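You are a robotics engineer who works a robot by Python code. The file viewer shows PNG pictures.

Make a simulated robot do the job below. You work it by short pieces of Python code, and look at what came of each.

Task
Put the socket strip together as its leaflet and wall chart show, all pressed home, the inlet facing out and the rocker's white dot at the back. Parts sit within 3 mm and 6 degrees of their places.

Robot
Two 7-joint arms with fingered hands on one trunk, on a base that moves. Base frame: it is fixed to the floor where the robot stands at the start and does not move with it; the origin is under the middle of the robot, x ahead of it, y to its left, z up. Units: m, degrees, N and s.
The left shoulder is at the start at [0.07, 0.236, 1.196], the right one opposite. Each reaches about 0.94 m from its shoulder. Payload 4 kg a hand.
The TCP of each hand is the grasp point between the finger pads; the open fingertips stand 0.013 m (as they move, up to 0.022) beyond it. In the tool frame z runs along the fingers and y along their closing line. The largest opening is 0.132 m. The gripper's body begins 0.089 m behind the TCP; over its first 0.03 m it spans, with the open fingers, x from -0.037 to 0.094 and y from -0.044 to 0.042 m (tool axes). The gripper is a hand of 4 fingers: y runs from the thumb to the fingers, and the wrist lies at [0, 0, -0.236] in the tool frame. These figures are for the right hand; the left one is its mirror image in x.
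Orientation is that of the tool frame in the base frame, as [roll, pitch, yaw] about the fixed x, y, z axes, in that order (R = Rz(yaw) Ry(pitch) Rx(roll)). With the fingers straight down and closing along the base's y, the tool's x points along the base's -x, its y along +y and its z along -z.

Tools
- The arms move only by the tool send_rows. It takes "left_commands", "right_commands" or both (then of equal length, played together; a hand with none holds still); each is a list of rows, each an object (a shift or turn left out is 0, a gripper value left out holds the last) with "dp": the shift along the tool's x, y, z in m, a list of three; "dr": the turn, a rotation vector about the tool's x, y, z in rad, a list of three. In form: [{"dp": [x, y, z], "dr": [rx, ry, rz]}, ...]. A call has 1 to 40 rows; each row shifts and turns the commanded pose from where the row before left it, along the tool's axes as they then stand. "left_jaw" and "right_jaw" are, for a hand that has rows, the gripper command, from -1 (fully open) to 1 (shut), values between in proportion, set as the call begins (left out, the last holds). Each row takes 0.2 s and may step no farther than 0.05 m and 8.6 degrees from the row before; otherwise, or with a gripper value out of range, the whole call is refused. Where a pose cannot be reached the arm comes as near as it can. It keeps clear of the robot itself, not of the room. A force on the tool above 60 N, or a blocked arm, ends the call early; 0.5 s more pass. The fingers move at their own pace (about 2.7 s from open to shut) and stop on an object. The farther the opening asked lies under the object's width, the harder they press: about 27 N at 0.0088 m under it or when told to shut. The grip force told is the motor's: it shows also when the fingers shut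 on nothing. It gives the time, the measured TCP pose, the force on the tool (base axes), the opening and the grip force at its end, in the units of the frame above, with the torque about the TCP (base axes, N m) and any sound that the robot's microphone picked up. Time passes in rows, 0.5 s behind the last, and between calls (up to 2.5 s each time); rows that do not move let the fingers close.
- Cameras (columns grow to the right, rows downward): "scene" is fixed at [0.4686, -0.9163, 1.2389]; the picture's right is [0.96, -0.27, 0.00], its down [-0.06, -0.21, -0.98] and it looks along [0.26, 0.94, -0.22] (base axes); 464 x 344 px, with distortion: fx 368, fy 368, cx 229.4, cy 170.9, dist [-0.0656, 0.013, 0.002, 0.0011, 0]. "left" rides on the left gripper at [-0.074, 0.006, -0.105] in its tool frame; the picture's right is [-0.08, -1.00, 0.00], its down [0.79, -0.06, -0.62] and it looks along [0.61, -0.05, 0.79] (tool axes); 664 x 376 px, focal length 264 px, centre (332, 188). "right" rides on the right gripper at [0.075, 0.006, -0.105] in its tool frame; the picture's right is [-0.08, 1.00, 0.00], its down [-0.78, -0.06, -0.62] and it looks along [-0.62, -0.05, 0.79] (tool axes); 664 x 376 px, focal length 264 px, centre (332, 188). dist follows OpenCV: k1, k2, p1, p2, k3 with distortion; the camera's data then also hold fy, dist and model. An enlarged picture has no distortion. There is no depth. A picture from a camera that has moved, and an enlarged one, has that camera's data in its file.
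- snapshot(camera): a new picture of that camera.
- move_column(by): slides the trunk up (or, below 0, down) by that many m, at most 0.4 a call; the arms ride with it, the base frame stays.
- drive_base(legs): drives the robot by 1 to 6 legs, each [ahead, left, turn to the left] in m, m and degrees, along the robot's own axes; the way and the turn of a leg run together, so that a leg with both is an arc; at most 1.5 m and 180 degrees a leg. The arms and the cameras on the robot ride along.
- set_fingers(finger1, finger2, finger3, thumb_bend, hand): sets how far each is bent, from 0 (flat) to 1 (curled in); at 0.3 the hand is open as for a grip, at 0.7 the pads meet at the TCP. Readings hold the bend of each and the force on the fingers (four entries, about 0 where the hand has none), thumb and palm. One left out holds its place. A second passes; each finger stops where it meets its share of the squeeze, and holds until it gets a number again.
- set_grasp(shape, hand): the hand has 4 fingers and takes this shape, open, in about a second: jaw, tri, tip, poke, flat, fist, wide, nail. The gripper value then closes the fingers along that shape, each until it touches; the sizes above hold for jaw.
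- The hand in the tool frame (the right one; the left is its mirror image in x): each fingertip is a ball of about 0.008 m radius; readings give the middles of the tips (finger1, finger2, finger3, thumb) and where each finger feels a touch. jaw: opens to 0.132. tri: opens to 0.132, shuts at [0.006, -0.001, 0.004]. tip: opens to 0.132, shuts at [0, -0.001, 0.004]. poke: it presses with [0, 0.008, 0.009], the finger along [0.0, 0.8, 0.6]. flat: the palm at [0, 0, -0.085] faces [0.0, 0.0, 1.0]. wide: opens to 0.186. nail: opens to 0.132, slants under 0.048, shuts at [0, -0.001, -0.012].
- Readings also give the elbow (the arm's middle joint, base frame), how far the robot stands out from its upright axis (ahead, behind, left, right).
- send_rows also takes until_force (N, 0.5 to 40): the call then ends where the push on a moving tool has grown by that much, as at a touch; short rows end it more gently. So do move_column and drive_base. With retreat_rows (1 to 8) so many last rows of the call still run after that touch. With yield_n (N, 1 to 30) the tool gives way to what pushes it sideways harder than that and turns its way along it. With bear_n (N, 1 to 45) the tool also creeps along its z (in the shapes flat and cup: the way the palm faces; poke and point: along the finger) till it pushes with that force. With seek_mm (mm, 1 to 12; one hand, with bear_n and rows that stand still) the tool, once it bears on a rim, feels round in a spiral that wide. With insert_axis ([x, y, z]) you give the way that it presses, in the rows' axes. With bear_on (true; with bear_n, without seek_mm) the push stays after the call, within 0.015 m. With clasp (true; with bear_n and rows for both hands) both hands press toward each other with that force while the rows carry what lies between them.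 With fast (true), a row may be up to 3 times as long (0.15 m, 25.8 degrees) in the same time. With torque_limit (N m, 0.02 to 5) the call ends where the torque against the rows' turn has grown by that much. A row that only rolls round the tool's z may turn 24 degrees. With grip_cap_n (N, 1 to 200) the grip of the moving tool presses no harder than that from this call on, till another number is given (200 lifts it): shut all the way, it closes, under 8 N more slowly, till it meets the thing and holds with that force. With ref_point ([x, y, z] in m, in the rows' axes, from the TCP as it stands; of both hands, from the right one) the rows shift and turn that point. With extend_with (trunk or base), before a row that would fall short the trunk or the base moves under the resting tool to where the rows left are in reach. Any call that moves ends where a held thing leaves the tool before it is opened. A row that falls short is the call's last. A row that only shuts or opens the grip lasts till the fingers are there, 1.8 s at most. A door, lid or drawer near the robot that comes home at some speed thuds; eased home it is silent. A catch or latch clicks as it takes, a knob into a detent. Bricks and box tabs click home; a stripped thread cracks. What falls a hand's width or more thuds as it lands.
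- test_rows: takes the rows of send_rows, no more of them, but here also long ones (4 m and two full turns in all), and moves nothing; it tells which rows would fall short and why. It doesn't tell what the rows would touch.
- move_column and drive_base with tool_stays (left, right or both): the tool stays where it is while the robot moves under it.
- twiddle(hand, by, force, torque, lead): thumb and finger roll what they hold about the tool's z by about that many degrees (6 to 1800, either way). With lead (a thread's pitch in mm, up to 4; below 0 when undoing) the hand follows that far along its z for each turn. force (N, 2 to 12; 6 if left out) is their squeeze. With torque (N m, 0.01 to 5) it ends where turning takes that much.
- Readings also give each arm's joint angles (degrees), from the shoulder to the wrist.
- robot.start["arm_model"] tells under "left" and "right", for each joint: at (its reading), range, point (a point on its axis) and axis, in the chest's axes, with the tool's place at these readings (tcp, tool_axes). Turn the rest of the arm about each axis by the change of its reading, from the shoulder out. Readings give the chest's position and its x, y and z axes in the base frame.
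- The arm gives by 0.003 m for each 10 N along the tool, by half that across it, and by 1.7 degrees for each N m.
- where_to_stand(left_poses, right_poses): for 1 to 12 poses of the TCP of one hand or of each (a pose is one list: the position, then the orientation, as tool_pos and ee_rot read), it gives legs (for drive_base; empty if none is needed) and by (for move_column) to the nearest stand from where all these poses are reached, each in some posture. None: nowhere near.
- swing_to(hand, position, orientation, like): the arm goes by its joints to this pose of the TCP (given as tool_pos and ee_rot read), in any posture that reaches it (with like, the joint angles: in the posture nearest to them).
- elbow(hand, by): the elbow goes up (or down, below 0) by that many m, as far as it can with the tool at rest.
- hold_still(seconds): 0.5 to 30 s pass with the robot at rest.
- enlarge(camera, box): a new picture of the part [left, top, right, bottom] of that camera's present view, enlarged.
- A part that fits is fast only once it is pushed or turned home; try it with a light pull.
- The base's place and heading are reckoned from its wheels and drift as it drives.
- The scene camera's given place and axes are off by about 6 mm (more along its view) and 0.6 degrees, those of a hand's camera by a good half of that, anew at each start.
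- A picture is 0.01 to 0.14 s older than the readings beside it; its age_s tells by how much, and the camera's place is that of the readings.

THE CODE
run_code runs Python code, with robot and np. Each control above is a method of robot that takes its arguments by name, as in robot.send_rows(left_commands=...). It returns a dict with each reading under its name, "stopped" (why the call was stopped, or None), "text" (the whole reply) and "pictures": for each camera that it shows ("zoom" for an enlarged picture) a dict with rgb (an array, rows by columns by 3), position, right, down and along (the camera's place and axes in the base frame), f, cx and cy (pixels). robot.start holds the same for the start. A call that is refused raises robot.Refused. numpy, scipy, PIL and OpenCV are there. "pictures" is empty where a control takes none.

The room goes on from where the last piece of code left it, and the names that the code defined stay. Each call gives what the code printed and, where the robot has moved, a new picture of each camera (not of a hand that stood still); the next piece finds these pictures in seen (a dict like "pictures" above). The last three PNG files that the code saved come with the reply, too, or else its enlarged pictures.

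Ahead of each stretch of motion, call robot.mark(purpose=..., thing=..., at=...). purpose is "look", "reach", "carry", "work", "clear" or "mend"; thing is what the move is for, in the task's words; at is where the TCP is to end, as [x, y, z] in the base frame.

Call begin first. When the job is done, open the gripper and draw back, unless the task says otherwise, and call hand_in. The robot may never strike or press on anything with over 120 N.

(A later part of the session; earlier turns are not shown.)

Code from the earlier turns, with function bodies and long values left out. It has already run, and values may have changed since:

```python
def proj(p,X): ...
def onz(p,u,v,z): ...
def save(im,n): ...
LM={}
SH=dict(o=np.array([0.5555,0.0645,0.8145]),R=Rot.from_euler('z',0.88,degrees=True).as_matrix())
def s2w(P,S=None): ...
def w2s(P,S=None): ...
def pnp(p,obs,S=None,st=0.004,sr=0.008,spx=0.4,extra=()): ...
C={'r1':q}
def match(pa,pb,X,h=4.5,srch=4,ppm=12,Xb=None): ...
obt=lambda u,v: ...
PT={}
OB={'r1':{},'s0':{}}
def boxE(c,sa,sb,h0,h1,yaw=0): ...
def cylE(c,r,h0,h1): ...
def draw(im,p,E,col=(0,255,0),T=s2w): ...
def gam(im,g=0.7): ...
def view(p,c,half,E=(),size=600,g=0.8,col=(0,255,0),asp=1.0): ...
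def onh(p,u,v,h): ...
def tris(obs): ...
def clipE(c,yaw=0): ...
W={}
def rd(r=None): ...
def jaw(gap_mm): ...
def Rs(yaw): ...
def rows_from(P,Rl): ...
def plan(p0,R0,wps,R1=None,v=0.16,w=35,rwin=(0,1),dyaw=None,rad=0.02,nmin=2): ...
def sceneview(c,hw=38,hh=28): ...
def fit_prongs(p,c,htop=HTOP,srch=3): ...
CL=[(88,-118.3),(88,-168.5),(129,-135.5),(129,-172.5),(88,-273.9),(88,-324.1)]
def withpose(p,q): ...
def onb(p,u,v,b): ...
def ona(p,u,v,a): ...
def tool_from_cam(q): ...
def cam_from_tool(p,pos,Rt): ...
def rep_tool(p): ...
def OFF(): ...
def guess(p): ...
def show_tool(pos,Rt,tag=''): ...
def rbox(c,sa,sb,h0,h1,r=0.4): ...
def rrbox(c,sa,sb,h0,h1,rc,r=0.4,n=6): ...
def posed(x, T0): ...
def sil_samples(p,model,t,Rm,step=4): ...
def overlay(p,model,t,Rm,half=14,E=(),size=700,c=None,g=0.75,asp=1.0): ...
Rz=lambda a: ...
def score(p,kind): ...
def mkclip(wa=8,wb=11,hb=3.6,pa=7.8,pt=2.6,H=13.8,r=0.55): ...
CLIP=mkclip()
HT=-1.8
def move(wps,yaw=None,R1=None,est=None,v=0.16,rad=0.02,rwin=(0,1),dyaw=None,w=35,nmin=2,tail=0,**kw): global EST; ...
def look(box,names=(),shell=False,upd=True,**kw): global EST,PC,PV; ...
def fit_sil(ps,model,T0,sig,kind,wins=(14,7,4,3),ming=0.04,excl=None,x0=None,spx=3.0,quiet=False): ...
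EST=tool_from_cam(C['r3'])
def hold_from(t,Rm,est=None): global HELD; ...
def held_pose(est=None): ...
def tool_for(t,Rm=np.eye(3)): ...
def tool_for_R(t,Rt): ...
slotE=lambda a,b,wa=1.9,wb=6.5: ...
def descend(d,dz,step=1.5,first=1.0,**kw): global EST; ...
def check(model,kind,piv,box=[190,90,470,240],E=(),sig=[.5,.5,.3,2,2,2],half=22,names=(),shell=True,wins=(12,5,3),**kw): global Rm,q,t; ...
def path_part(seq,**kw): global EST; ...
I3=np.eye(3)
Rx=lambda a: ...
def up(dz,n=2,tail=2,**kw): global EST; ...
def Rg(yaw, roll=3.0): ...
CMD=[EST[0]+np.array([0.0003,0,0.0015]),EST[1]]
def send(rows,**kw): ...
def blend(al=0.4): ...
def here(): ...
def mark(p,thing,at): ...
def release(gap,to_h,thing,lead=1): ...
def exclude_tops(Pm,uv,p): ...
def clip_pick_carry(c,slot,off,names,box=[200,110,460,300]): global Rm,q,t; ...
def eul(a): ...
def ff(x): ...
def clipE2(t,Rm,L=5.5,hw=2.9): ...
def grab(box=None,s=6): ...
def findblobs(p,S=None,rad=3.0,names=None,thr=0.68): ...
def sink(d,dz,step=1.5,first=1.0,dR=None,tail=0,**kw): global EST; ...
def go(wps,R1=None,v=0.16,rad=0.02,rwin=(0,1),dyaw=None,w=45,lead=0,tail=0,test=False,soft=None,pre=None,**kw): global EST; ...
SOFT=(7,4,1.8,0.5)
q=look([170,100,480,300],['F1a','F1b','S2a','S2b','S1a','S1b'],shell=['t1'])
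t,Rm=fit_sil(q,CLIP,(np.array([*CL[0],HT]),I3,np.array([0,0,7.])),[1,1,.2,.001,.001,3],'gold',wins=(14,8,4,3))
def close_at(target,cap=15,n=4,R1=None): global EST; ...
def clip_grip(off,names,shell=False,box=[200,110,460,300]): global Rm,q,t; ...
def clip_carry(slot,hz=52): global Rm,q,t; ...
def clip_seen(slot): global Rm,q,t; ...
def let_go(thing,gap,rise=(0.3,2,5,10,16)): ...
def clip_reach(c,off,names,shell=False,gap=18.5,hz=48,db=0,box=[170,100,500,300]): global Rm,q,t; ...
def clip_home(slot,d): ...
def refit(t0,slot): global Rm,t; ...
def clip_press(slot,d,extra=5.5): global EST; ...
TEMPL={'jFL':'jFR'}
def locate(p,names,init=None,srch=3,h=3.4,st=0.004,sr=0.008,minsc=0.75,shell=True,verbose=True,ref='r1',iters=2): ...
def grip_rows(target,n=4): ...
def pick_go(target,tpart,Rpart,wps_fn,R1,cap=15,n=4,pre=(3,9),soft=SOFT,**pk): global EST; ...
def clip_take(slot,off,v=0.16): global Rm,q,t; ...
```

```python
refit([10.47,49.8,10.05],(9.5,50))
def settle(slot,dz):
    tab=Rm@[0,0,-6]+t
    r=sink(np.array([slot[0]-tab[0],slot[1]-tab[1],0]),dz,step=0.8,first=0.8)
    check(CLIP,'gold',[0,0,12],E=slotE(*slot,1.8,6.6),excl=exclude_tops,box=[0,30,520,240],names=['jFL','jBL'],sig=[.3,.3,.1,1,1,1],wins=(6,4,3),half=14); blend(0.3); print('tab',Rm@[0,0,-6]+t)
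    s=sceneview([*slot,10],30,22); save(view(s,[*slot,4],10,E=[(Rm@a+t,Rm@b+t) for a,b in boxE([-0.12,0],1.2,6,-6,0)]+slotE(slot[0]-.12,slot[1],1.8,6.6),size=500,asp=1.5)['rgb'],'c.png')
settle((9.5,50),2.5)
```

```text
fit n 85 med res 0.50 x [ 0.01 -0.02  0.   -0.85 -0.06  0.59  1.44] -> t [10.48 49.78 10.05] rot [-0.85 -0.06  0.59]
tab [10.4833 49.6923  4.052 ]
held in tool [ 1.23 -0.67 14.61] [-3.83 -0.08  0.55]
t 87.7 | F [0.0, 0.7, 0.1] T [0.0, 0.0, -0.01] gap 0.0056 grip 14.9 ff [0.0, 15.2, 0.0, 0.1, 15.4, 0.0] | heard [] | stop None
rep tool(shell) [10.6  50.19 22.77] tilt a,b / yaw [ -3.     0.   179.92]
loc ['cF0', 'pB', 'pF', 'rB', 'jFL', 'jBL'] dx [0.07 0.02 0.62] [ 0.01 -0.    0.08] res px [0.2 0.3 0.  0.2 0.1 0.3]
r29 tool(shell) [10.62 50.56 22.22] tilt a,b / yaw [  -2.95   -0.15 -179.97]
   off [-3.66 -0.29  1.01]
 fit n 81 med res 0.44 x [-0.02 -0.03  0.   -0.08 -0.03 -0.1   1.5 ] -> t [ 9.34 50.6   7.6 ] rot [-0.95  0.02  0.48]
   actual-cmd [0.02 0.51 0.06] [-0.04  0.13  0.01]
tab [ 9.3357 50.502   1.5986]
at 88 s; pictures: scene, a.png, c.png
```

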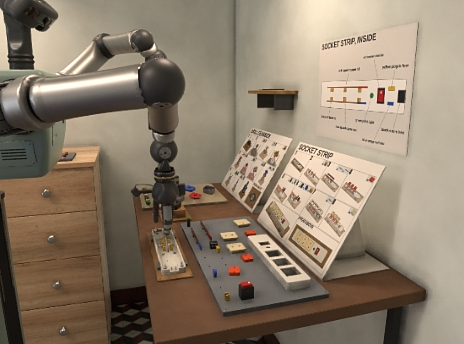

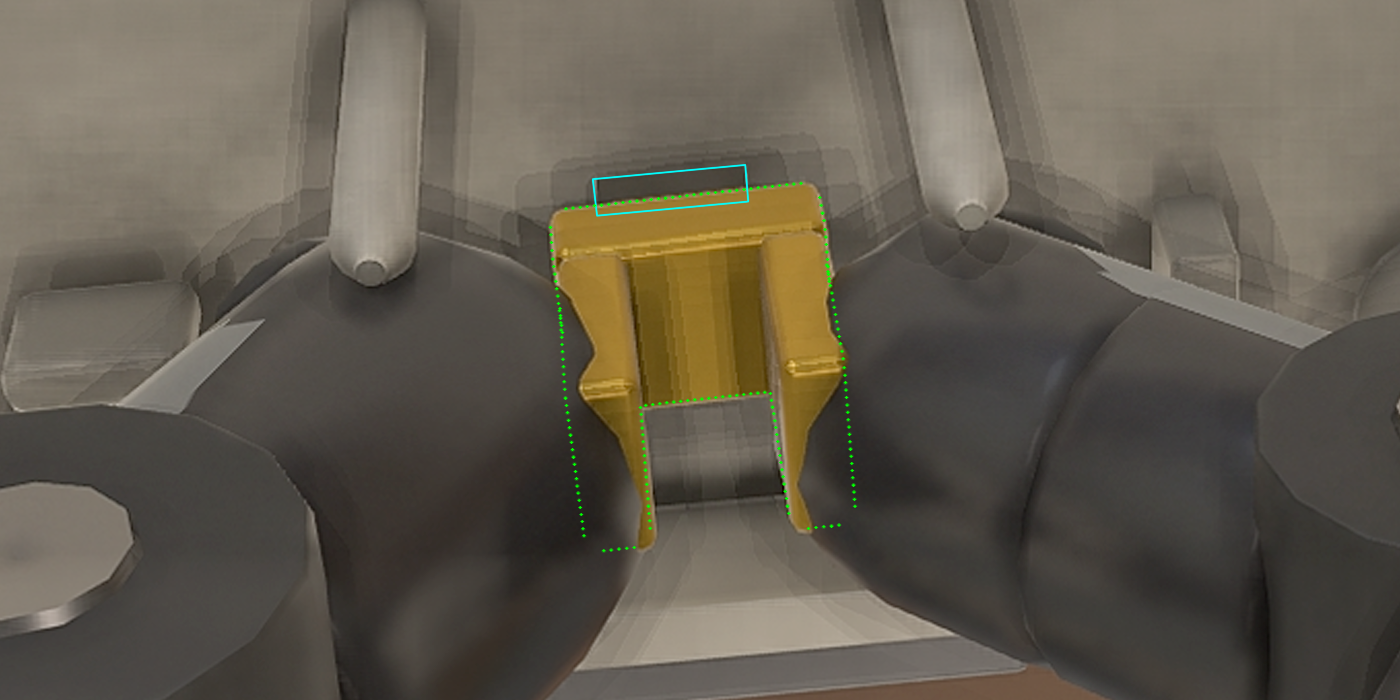

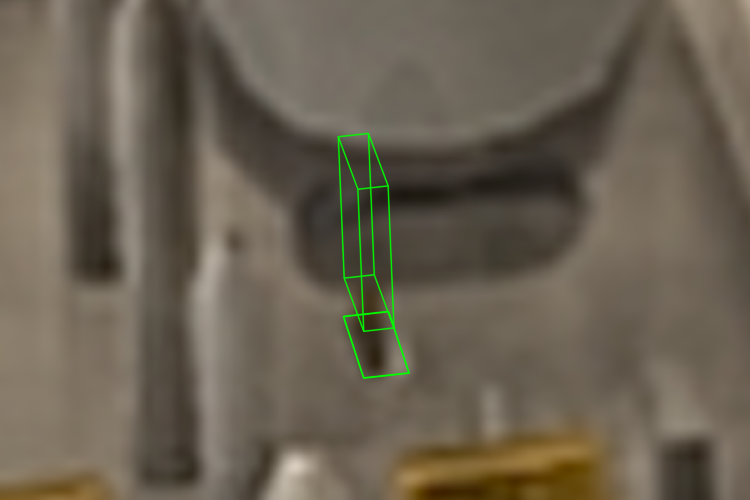

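```python
def clip_seen(slot):
    global q,t,Rm
    q=look([0,30,520,240],['jFL','jBL'],shell=True,upd=False)
    t,Rm=fit_sil(q,CLIP,(np.array([*slot,0]),I3,np.array([0,0,0.])),[.2,.3,2,2,2,2],'gold',wins=(12,5,3),excl=exclude_tops); save(overlay(q,CLIP,t,Rm,22,size=500,asp=2)['rgb'],'a.png')
ok=clip_home((9.5,50),[0.15,-0.35,0])
```

```text
t 90.0 | F [0.4, 0.5, 10.6] T [-0.1, 0.01, -0.01] gap 0.0065 grip 14.4 ff [0.0, 16.7, 0.0, 0.0, 21.1, 0.0] | heard ['snap'] | stop None
rep tool(shell) [12.11 51.35 14.76] tilt a,b / yaw [  -3.      0.1  -179.98]
t 91.0 | F [0.68, 1.93, -4.52] T [0.04, -0.01, -0.03] gap 0.0061 grip 14.9 ff [0.1, 14.5, 0.0, 0.0, 13.4, 0.1] | heard [] | stop None
rep tool(shell) [10.69 49.87 15.46] tilt a,b / yaw [  -3.1    -0.1  -179.88]
loc ['cF0', 'pB', 'pF', 'rB', 'jFL', 'jBL'] dx [0.59 0.4  0.33] [-0.07  0.02  0.05] res px [0.2 0.2 0.1 0.4 0.1 0.4]
r30 tool(shell) [10.6  50.46 15.25] tilt a,b / yaw [  -3.     -0.15 -179.95]
   off [-3.66  0.14  1.39]
 fit n 58 med res 0.21 x [ 0.01 -0.04  1.12  0.69 -0.14 -0.78  1.99] -> t [ 9.51 49.96  1.12] rot [ 0.7  -0.13 -0.78]
at 91 s; pictures: scene, right, a.png
```

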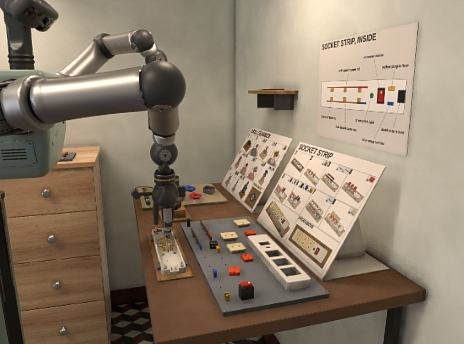

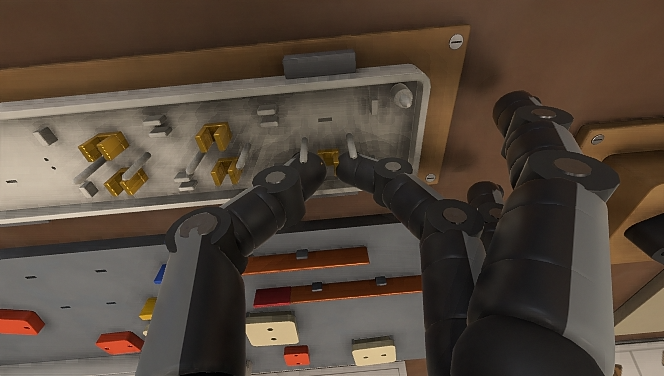

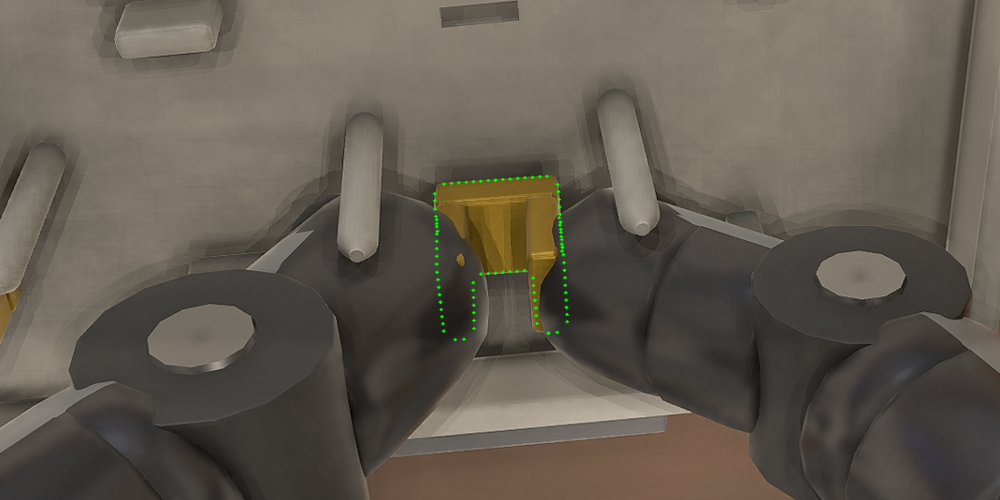

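```python
LM['t4']=(88.1,-273.95,HT,2.6,7.4)
r=let_go('brass contact clip',13)
def clip_reach(c,off,names,shell=False,gap=18.5,hz=48,db=0,box=[170,100,500,300],v=0.2):
    global t,Rm,q
    g=np.array([c[0]+off,c[1]-0.24+db,14.6]); h=here(); mark('reach','brass contact clip',g)
    r=go([(h[0],h[1],hz),(g[0],g[1],hz),g],Rg(180),soft=SOFT,right_jaw=jaw(gap),v=v)
    q=look(box,names,shell=shell); blend(0.5)
    t,Rm=fit_sil(q,CLIP,(np.array([*c,HT]),I3,np.array([0,0,7.])),[1,1,.1,.001,.001,2],'gold',wins=(12,8,4,3))
    save(overlay(q,CLIP,t,Rm,22,size=500,asp=2)['rgb'],'a.png')
clip_reach(CL[5],-1.8,['S2a','S2b','S1a','S1b','tFR','tBR'],shell=['t1','t3','t4'],box=[200,100,664,350],hz=55)
s=sceneview([0,0,5],38,28)
E=[]
for sl in[(9.5,50),(9.5,0),(-9.5,0),(9.5,-50),(-9.5,-50)]: E+=boxE([sl[0]-.12,sl[1]+4],7.6,2.4,13.7,13.7)+boxE([sl[0]-.12,sl[1]-4],7.6,2.4,13.7,13.7)
save(view(s,[0,0,7],36,E,size=1000)['rgb'],'b.png')
```

```text
t 94.1 | F [-0.4, 0.3, 0.0] T [0.04, -0.04, 0.02] gap 0.0119 grip 0.3 ff [0.0, 0.0, 0.0, 0.0, 0.0, 0.1] | heard [] | stop None
t 98.5 | F [1.0, -0.5, -0.1] T [-0.04, 0.02, -0.01] gap 0.0174 grip 0.0 ff [0.0, 0.0, 0.1, 0.1, 0.1, 0.0] | heard [] | stop None
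rep tool(shell) [  86.62 -325.84   13.36] tilt a,b / yaw [  -3.      0.   -179.98]
loc ['t4', 'tFR', 'tBR'] dx [ 0.29  0.93 -0.17] [-0.    0.02 -0.05] res px [0. 0. 0.]
r31 tool(shell) [  86.61 -325.42   14.58] tilt a,b / yaw [ -3.13  -0.02 179.98]
   off [-3.44 -0.2   2.18]
   actual-cmd [ 0.41 -1.08 -0.02] [ 0.13  0.02 -0.02]
 fit n 163 med res 0.33 x [ 0.19  0.01  0.    0.   -0.   -0.13  1.95] -> t [  88.19 -324.09   -1.8 ] rot [ 0.   -0.   -0.13]
at 98 s; pictures: scene, right, a.png, b.png
```

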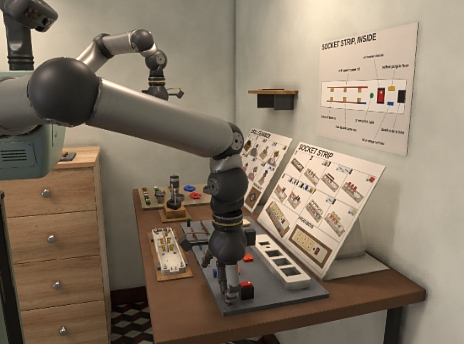

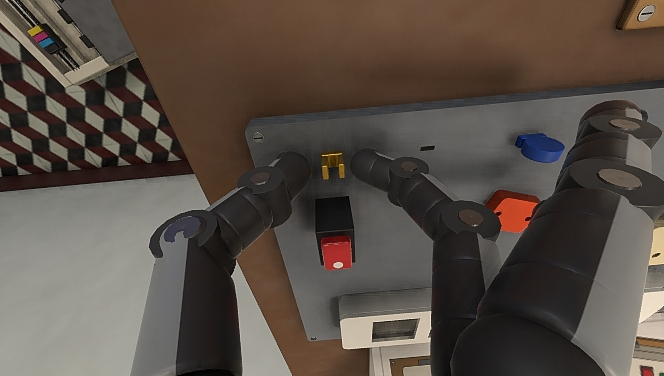

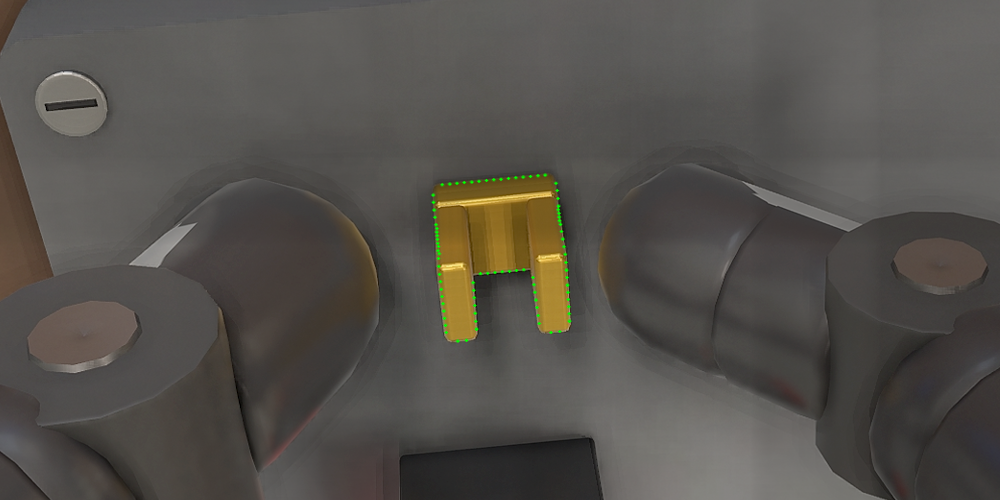

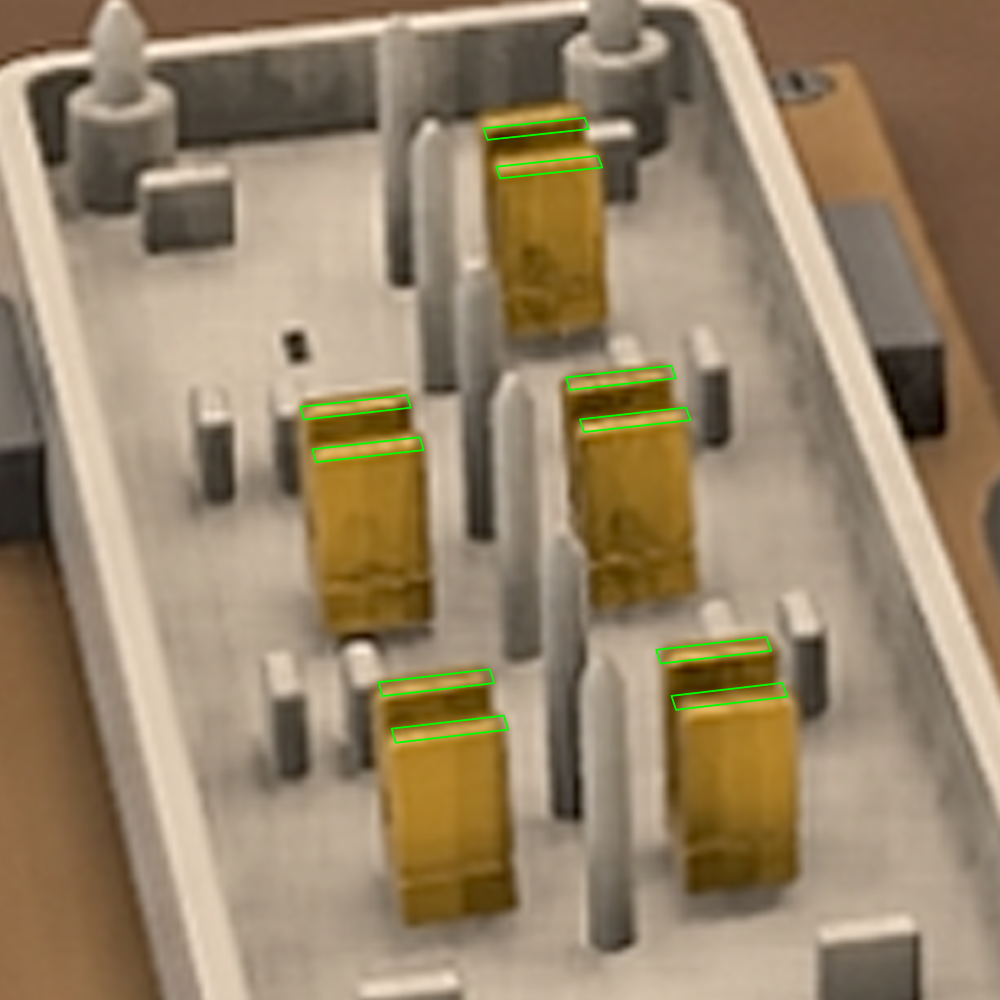

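```python
def clip_take(slot,off,v=0.16,hg=14.1):
    global t,Rm,q
    tp_=t+np.array([0,0,0.6]); mark('carry','brass contact clip',[slot[0]+off,slot[1],16])
    def wp(h,R1):
        goal=tool_for_R([*slot,9.0],R1); return [(h[0],h[1],54),(goal[0],goal[1],54),goal]
    r=pick_go([t[0]+off,t[1]-0.24,hg],tp_,I3,wp,Rg(180),v=v)
    check(CLIP,'gold',[0,0,12],E=slotE(*slot,1.8,6.6),excl=exclude_tops,box=[0,30,520,240],sig=[1,1,.1,2,1,2],names=['jFL','jBL'],wins=(22,12,5,3)); blend(0.5)
    tab=Rm@[0,0,-6]+t; print('tab tip',tab.round(2))
    s=sceneview([*slot,10],30,22); save(view(s,[*slot,4],10,E=[(Rm@a+t,Rm@b+t) for a,b in boxE([-0.12,0],1.2,6,-6,0)]+slotE(slot[0]-.12,slot[1],1.8,6.6),size=500,asp=1.5)['rgb'],'c.png')
clip_take((-9.5,50),-1.8,v=0.2,hg=14.6)
```

```text
held in tool [-1.8  -0.62 15.79] [-3.13 -0.02  0.02]
t 104.9 | F [-1.4, -0.3, 0.6] T [0.0, 0.01, 0.02] gap 0.006 grip 14.8 ff [0.0, 14.8, 0.0, 0.0, 14.9, 0.0] | heard [] | stop None
rep tool(shell) [-10.63  50.75  24.48] tilt a,b / yaw [  -2.8     0.   -179.98]
  touch [None, [-0.0004, 0.0056, 0.005], None, [0.0, -0.0041, 0.0038]] [0.19, 0.68, 0.27, 0.69]
loc ['pB', 'pF', 'rB', 'rF', 'f1', 'f2', 'jFL'] dx [-0.05 -0.77 -0.12] [ 0.   -0.    0.04] res px [0.2 0.1 0.1 0.2 0.1 0.1 0. ]
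r32 tool(shell) [-12.13  51.35  23.91] tilt a,b / yaw [  -2.95   -0.09 -179.95]
   off [-4.68 -0.31  1.11]
 fit n 52 med res 0.90 x [ 0.19  0.72  0.    0.08 -0.11  0.58  1.63] -> t [-10.14  52.27   8.11] rot [-0.1  -0.03  0.65]
   actual-cmd [-0.83  1.55 -0.89] [-0.05  0.09  0.05]
tab tip [-10.14  52.26   2.11]
at 105 s; pictures: scene, right, a.png, c.png
```

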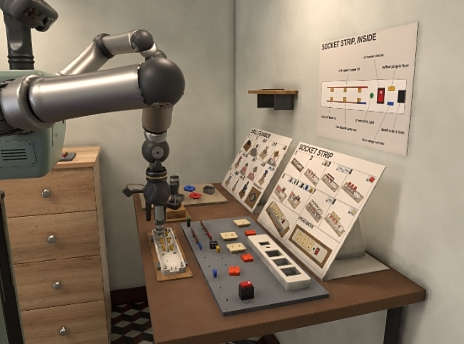

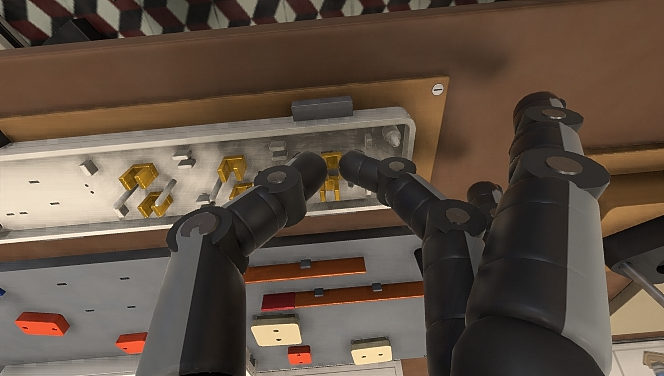

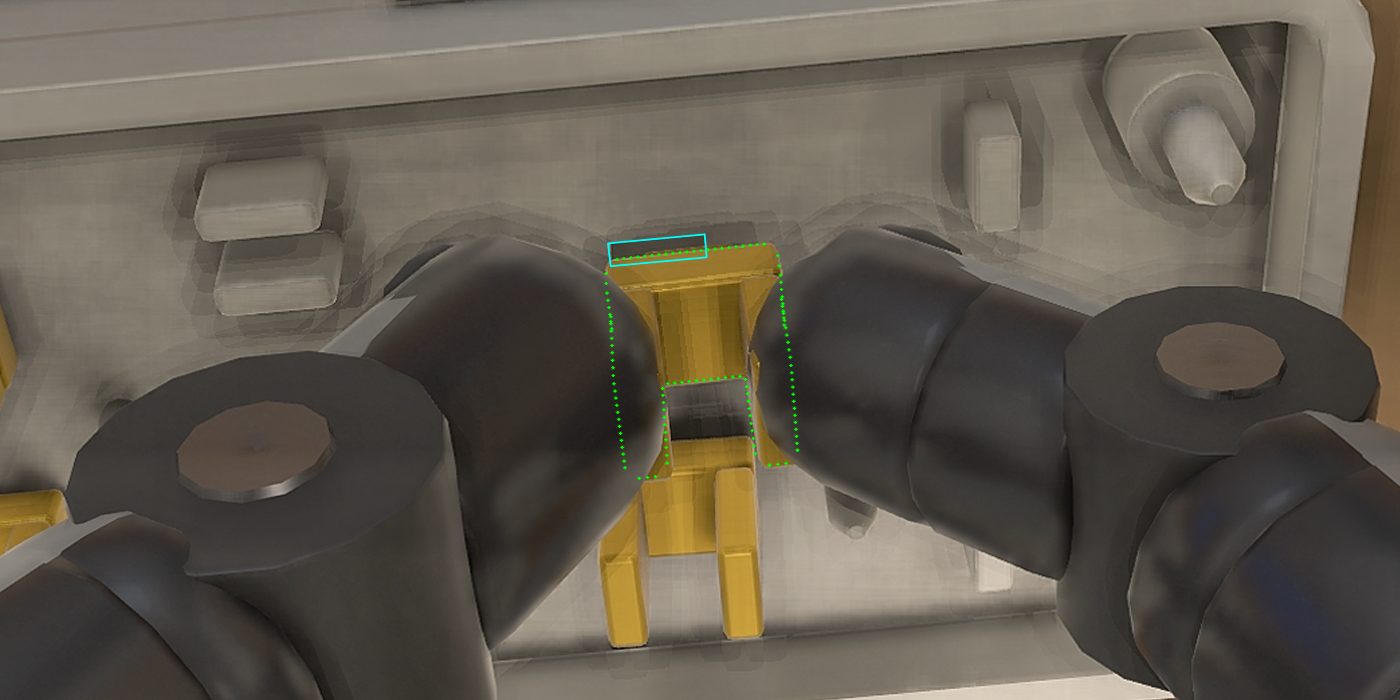

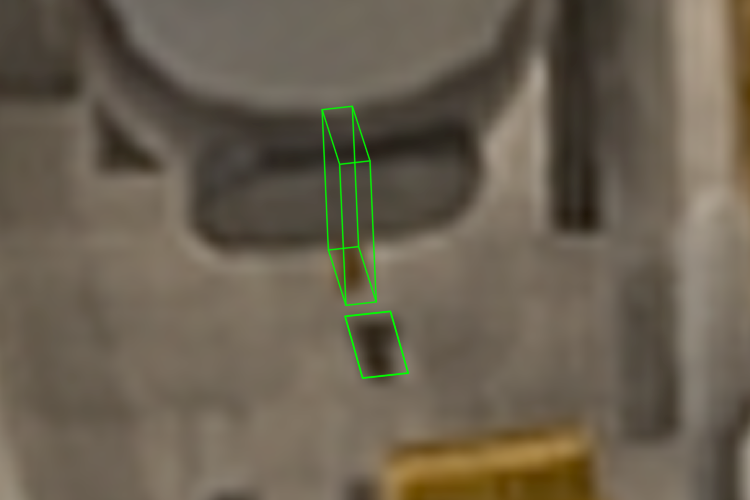

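```python
hold_from(t,Rm)
def corr(need,k=0.7):
    return np.array(need,float)-k*((CMD[0]-EST[0])@SH['R']*1000)*[1,1,0]
def settle(slot,dz):
    tab=Rm@[0,0,-6]+t
    r=sink(corr([slot[0]-tab[0],slot[1]-tab[1],0]),dz,step=0.5,first=0.3)
    check(CLIP,'gold',[0,0,12],E=slotE(*slot,1.8,6.6),excl=exclude_tops,box=[0,30,520,240],names=['jFL','jBL'],sig=[.3,.3,.1,1,1,1],wins=(6,4,3),half=14); blend(0.3); print('tab',Rm@[0,0,-6]+t)
settle((-9.5,50),1.2)
```

```text
held in tool [-2.02  0.11 15.82] [-3.06 -0.1   0.61]
t 105.8 | F [0.2, 0.2, -0.7] T [-0.02, 0.04, 0.0] gap 0.006 grip 14.4 ff [0.1, 14.9, 0.1, 0.0, 14.8, 0.1] | heard [] | stop None
rep tool(shell) [-11.63  50.37  22.77] tilt a,b / yaw [  -2.8     0.   -179.98]
loc ['pB', 'pF', 'rB', 'rF', 'f1', 'f2', 'jFL'] dx [-0.58  0.38 -0.39] [0.01 0.07 0.1 ] res px [0.1 0.1 0.1 0.3 0.  0.1 0. ]
r33 tool(shell) [-11.23  48.98  23.31] tilt a,b / yaw [  -2.99   -0.06 -179.94]
   off [-4.06 -1.2   1.89]
 fit n 57 med res 0.48 x [ 0.01  0.01  0.   -0.08 -0.09  0.13  1.67] -> t [-9.2  49.9   7.52] rot [-0.15 -0.15  0.8 ]
   actual-cmd [0.14 0.13 0.16] [0.02 0.02 0.04]
tab [-9.1864 49.889   1.5161]
at 106 s; pictures: scene, a.png
```

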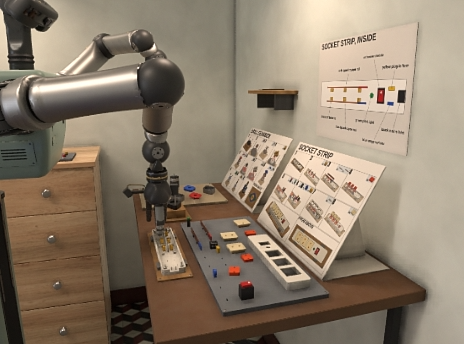

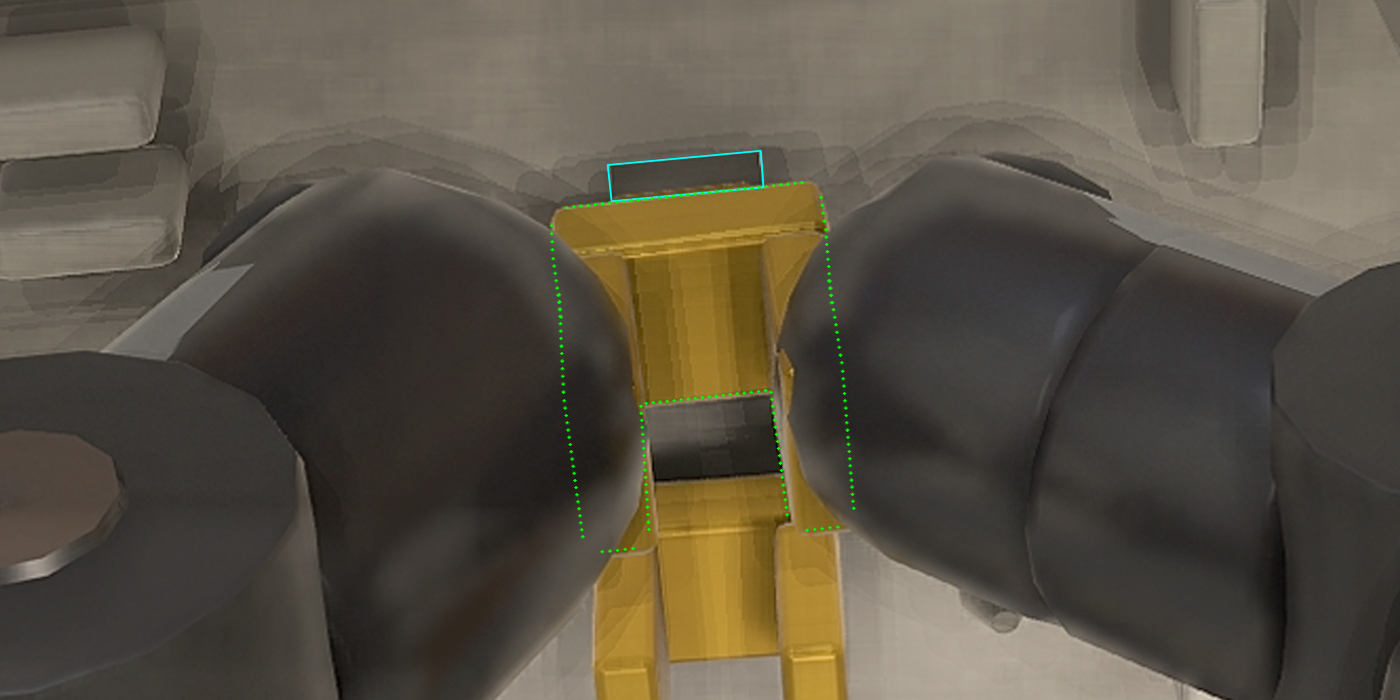

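```python
ok=clip_home((-9.5,50),[-0.25,0.1,0])
```

```text
t 108.0 | F [-0.7, 0.0, 11.1] T [-0.02, 0.03, -0.05] gap 0.0063 grip 15.1 ff [0.0, 16.8, 0.1, 0.0, 21.4, 0.1] | heard ['snap'] | stop None
rep tool(shell) [-11.34  50.02  12.77] tilt a,b / yaw [ -3.1    0.   179.92]
t 109.1 | F [0.49, 1.25, -4.62] T [0.02, 0.01, 0.01] gap 0.0056 grip 15.2 ff [0.0, 14.8, 0.1, 0.0, 13.5, 0.0] | heard [] | stop None
rep tool(shell) [-10.26  48.4   16.07] tilt a,b / yaw [  -3.1    -0.1  -179.98]
loc ['pB', 'pF', 'rB', 'rF', 'f1', 'jFL'] dx [ 0.03  0.1  -0.32] [-0.03 -0.05  0.02] res px [0.1 0.1 0.1 0.3 0.2 0. ]
r34 tool(shell) [-10.78  48.9   15.99] tilt a,b / yaw [  -3.01   -0.14 -179.94]
   off [-4.27 -0.34  1.75]
 fit n 62 med res 0.24 x [-0.    0.14  0.45 -0.5  -0.25 -0.    0.72] -> t [-9.5  50.14  0.45] rot [-0.5  -0.25 -0.  ]
at 109 s; pictures: scene, right, a.png
```

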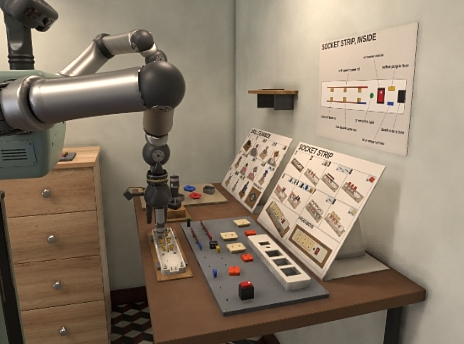

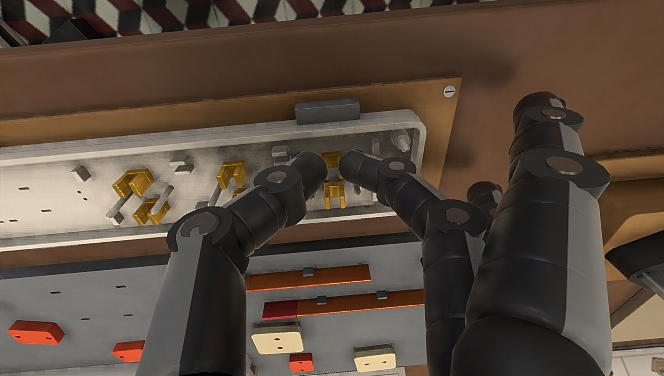

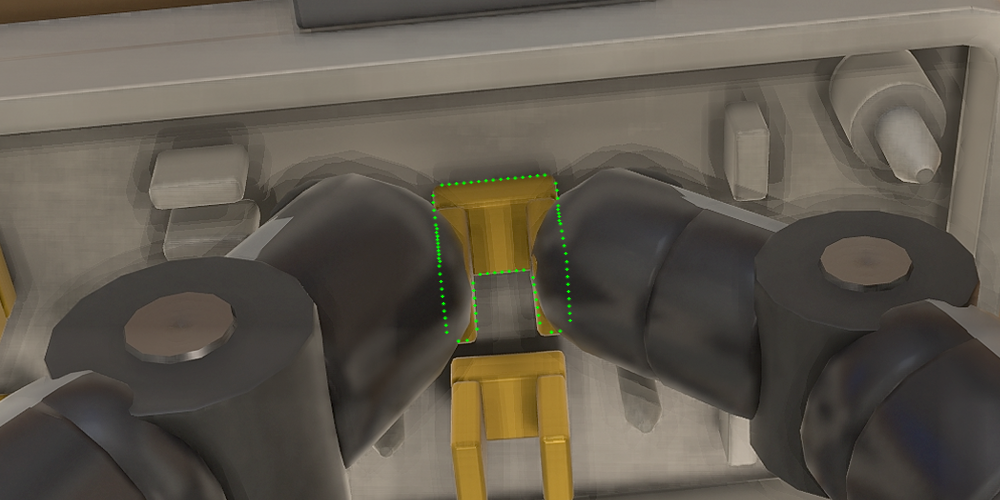

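```python
r=let_go('brass contact clip',12.5,rise=(0.3,2,6,12,19))
mark('work','brass contact clip',[10.3,41.8,24]); h=here()
r=go([(h[0],h[1],44),(10.3,41.8,44),(10.3,41.8,30)],Rg(180),right_jaw=jaw(0.5),rad=0.012)
r=sink(np.zeros(3),12,step=1.7,first=1.7,until_force=13); print(r.get('right_touch'),r['right_fingertips'])
q=look([0,30,520,240],['jFL','jBL'],shell=True,upd=False)
t,Rm=fit_sil(q,CLIP,(np.array([9.5,50,0]),I3,np.array([0,0,0.])),[.1,.3,2,1,1,2],'gold',wins=(12,5,3),excl=lambda Pm,uv,p:Pm[:,2]>3); save(overlay(q,CLIP,t,Rm,22,size=500,asp=2)['rgb'],'a.png')
```

```text
t 112.0 | F [0.5, -0.2, 0.2] T [-0.02, 0.04, -0.03] gap 0.0119 grip 0.2 ff [0.1, 0.0, 0.1, 0.1, 0.0, 0.1] | heard [] | stop None
t 113.3 | F [-0.1, 0.3, 0.6] T [0.03, -0.03, -0.01] gap 0.0002 grip 14.9 ff [0.1, 0.0, 0.0, 0.0, 0.1, 0.0] | heard [] | stop None
rep tool(shell) [10.93 41.28 30.07] tilt a,b / yaw [  -3.      0.   -179.98]
t 115.5 | F [0.5, 0.2, 1.8] T [-0.01, 0.0, -0.01] gap 0.0002 grip 15.2 ff [0.0, 0.1, 0.0, 0.0, 0.0, 0.0] | heard [] | stop stopped in row 8 (right hand): the force on the tool changed by as much as was asked; the commanded pose now lies on the row's line, as far along as the tool got
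rep tool(shell) [10.62 40.48 26.77] tilt a,b / yaw [ -2.9    0.2  179.92]
None [[0.0232, 0.0776, 0.0029], [-0.0003, 0.004, 0.005], [-0.0224, 0.086, 0.0017], [0.0004, -0.0083, 0.0029]]
loc ['pB', 'pF', 'rB', 'rF', 'f1', 'jBL'] dx [0.74 0.11 0.66] [-0.02  0.01  0.08] res px [0.2 0.  0.1 0.2 0.1 0. ]
r35 tool(shell) [11.2 40.9 26.8] tilt a,b / yaw [ -3.09   0.22 180.  ]
   off [-3.59  0.24  1.03]
 fit n 25 med res 2.33 x [ 0.   -0.09  0.31  0.11  0.01 -0.47 -0.11] -> t [ 9.5  49.91  0.31] rot [ 0.11  0.01 -0.47]
at 115 s; pictures: scene, right, a.png
```

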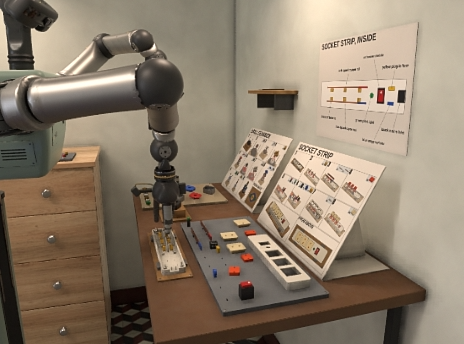

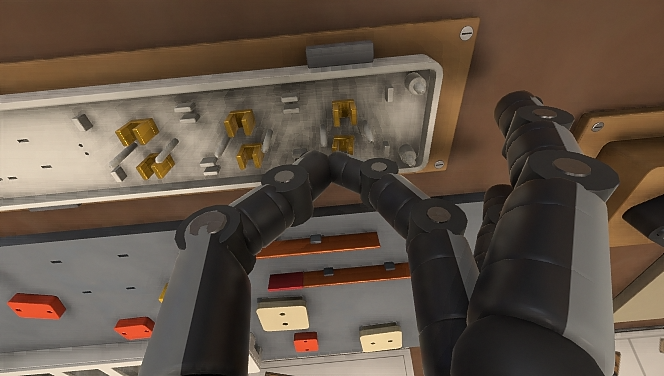

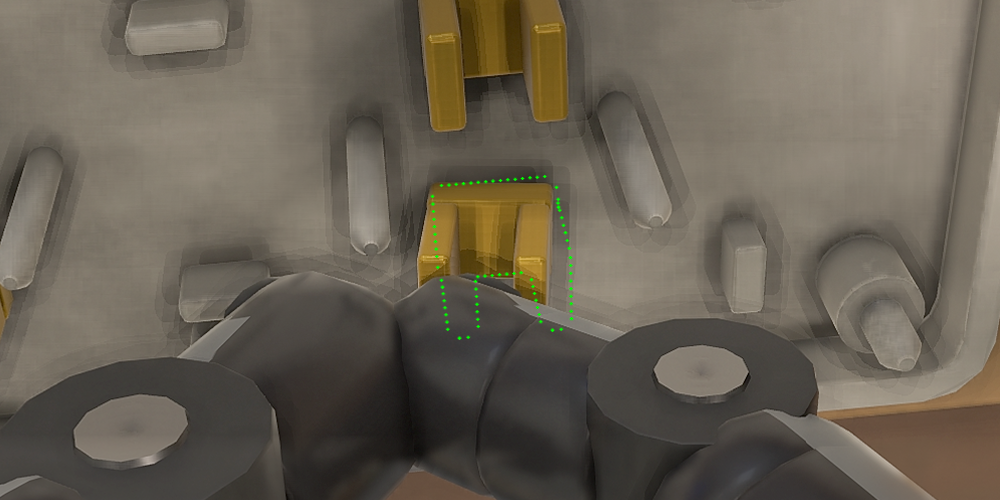

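```python
CMD[0]=EST[0].copy(); h=here()
mark('work','brass contact clip',[10,46.2,24])
r=go([(h[0],h[1],30),(9.7,46.1,30.5),(9.7,46.1,28.5)],Rg(180),rad=0.003)
r=sink(np.zeros(3),12,step=1.5,first=1.5,until_force=15); print(r.get('right_touch'),r['right_fingertips'])
q=look([0,30,520,240],['jFL','jBL'],shell=True,upd=False)
t,Rm=fit_sil(q,CLIP,(np.array([9.5,50,0]),I3,np.array([0,0,0.])),[.1,.3,2,4,1,2],'gold',wins=(12,5,3),excl=lambda Pm,uv,p:Pm[:,2]>9); save(overlay(q,CLIP,t,Rm,18,size=600,asp=2)['rgb'],'a.png')
```

```text
t 116.7 | F [0.9, -1.1, 1.2] T [-0.02, 0.0, -0.01] gap 0.0002 grip 14.9 ff [0.0, 0.0, 0.0, 0.1, 0.1, 0.1] | heard [] | stop None
rep tool(shell) [ 9.1  46.   27.27] tilt a,b / yaw [  -2.9     0.2  -179.98]
t 118.8 | F [1.5, -0.3, 3.6] T [-0.01, -0.04, 0.01] gap 0.0002 grip 13.1 ff [0.1, 0.1, 0.0, 0.0, 0.0, 0.1] | heard [] | stop stopped in row 8 (right hand): the force on the tool changed by as much as was asked; the commanded pose now lies on the row's line, as far along as the tool got
rep tool(shell) [ 8.89 45.51 23.97] tilt a,b / yaw [  -3.2     0.1  -179.88]
None [[0.0231, 0.0807, 0.0021], [-0.0003, 0.004, 0.005], [-0.0236, 0.0885, -0.0001], [0.0004, -0.0083, 0.0029]]
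loc ['pB', 'pF', 'rB', 'rF', 'jFL', 'jBL'] dx [ 0.25  1.12 -0.16] [-0.16 -0.04  0.  ] res px [0.2 0.1 0.3 0.2 0.3 0.4]
r36 tool(shell) [ 9.68 46.16 25.06] tilt a,b / yaw [  -3.27   -0.09 -179.96]
   off [-3.59 -0.18  2.1 ]
 fit n 58 med res 0.14 x [-0.    0.24  0.17 -1.79  0.   -0.58  0.5 ] -> t [ 9.5  50.24  0.17] rot [-1.79 -0.01 -0.58]
at 119 s; pictures: scene, right, a.png
```

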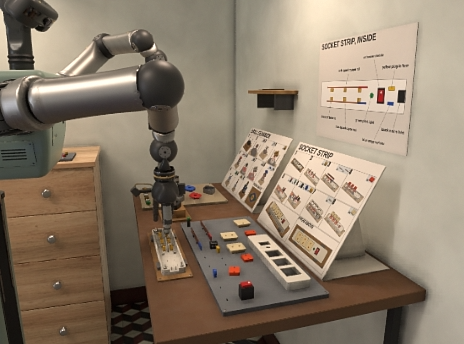

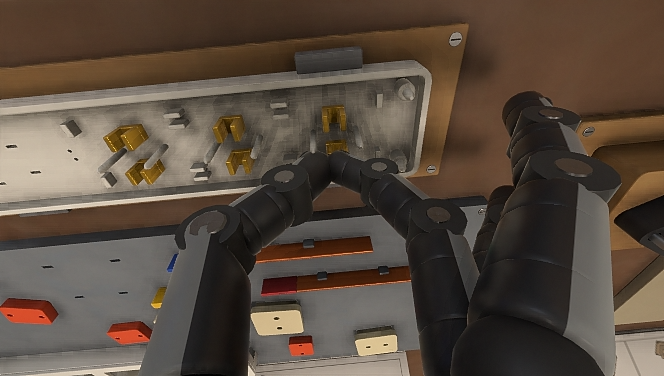

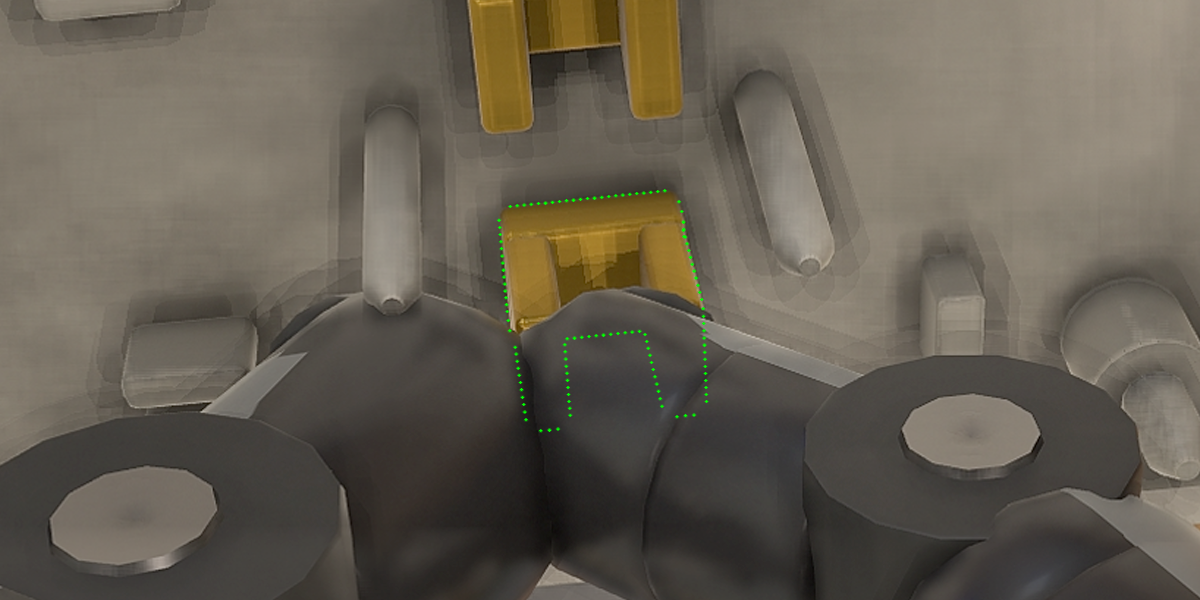

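```python
print(tris([(W['r1','railB'],574-480,241),(W['s0','railB'],709-480,711-480)]),'blue end top')
print(tris([(W['r1','railB'],882-480,213),(W['s0','railB'],645-480,597-480)]),'blue sleeve other end top')
print(tris([(W['r1','railBe'],1237-960,224),(W['s0','railBe'],1159-960,657-480)]),'copper end top')
print(tris([(W['r1','railR'],1553-1440,247),(W['s0','railR'],1671-1440,704-480)]),'red end top')
def railE(a,b0,h0,L=145,H=14,T=1.8,Ts=3.0,Ls=28,dH=0.3):
    return boxE([a,b0+Ls+(L-Ls)/2],T,L-Ls,h0,h0+H)+boxE([a,b0+Ls/2],Ts,Ls,h0,h0+H+dH)
E=railE(88,-73,HT)
for b in(-23.5,26.5):
    for d in(-2.5,2.5): E+=boxE([88+d,b],2,8,HT,HT+5)
w1=view(C['r20'],[88,-45,5],24,E,size=600,asp=2.5,g=0.6); w2=view(C['r28'],[88,45,5],24,E,size=600,asp=2.5,g=0.6)
save(np.vstack([w1['rgb'],w2['rgb']]),'a.png')
save(view(C['s0'],[88,0,5],42,E,size=900)['rgb'],'b.png')
```

```text
(array([ 88.02, -73.47,  12.04]), np.float64(0.33)) blue end top
(array([ 88.03, -45.88,  11.66]), np.float64(0.14)) blue sleeve other end top
(array([88.23, 70.22, 11.38]), np.float64(0.32)) copper end top
(array([128.94, -17.86,  12.06]), np.float64(0.34)) red end top
at 119 s; pictures: a.png, b.png
```

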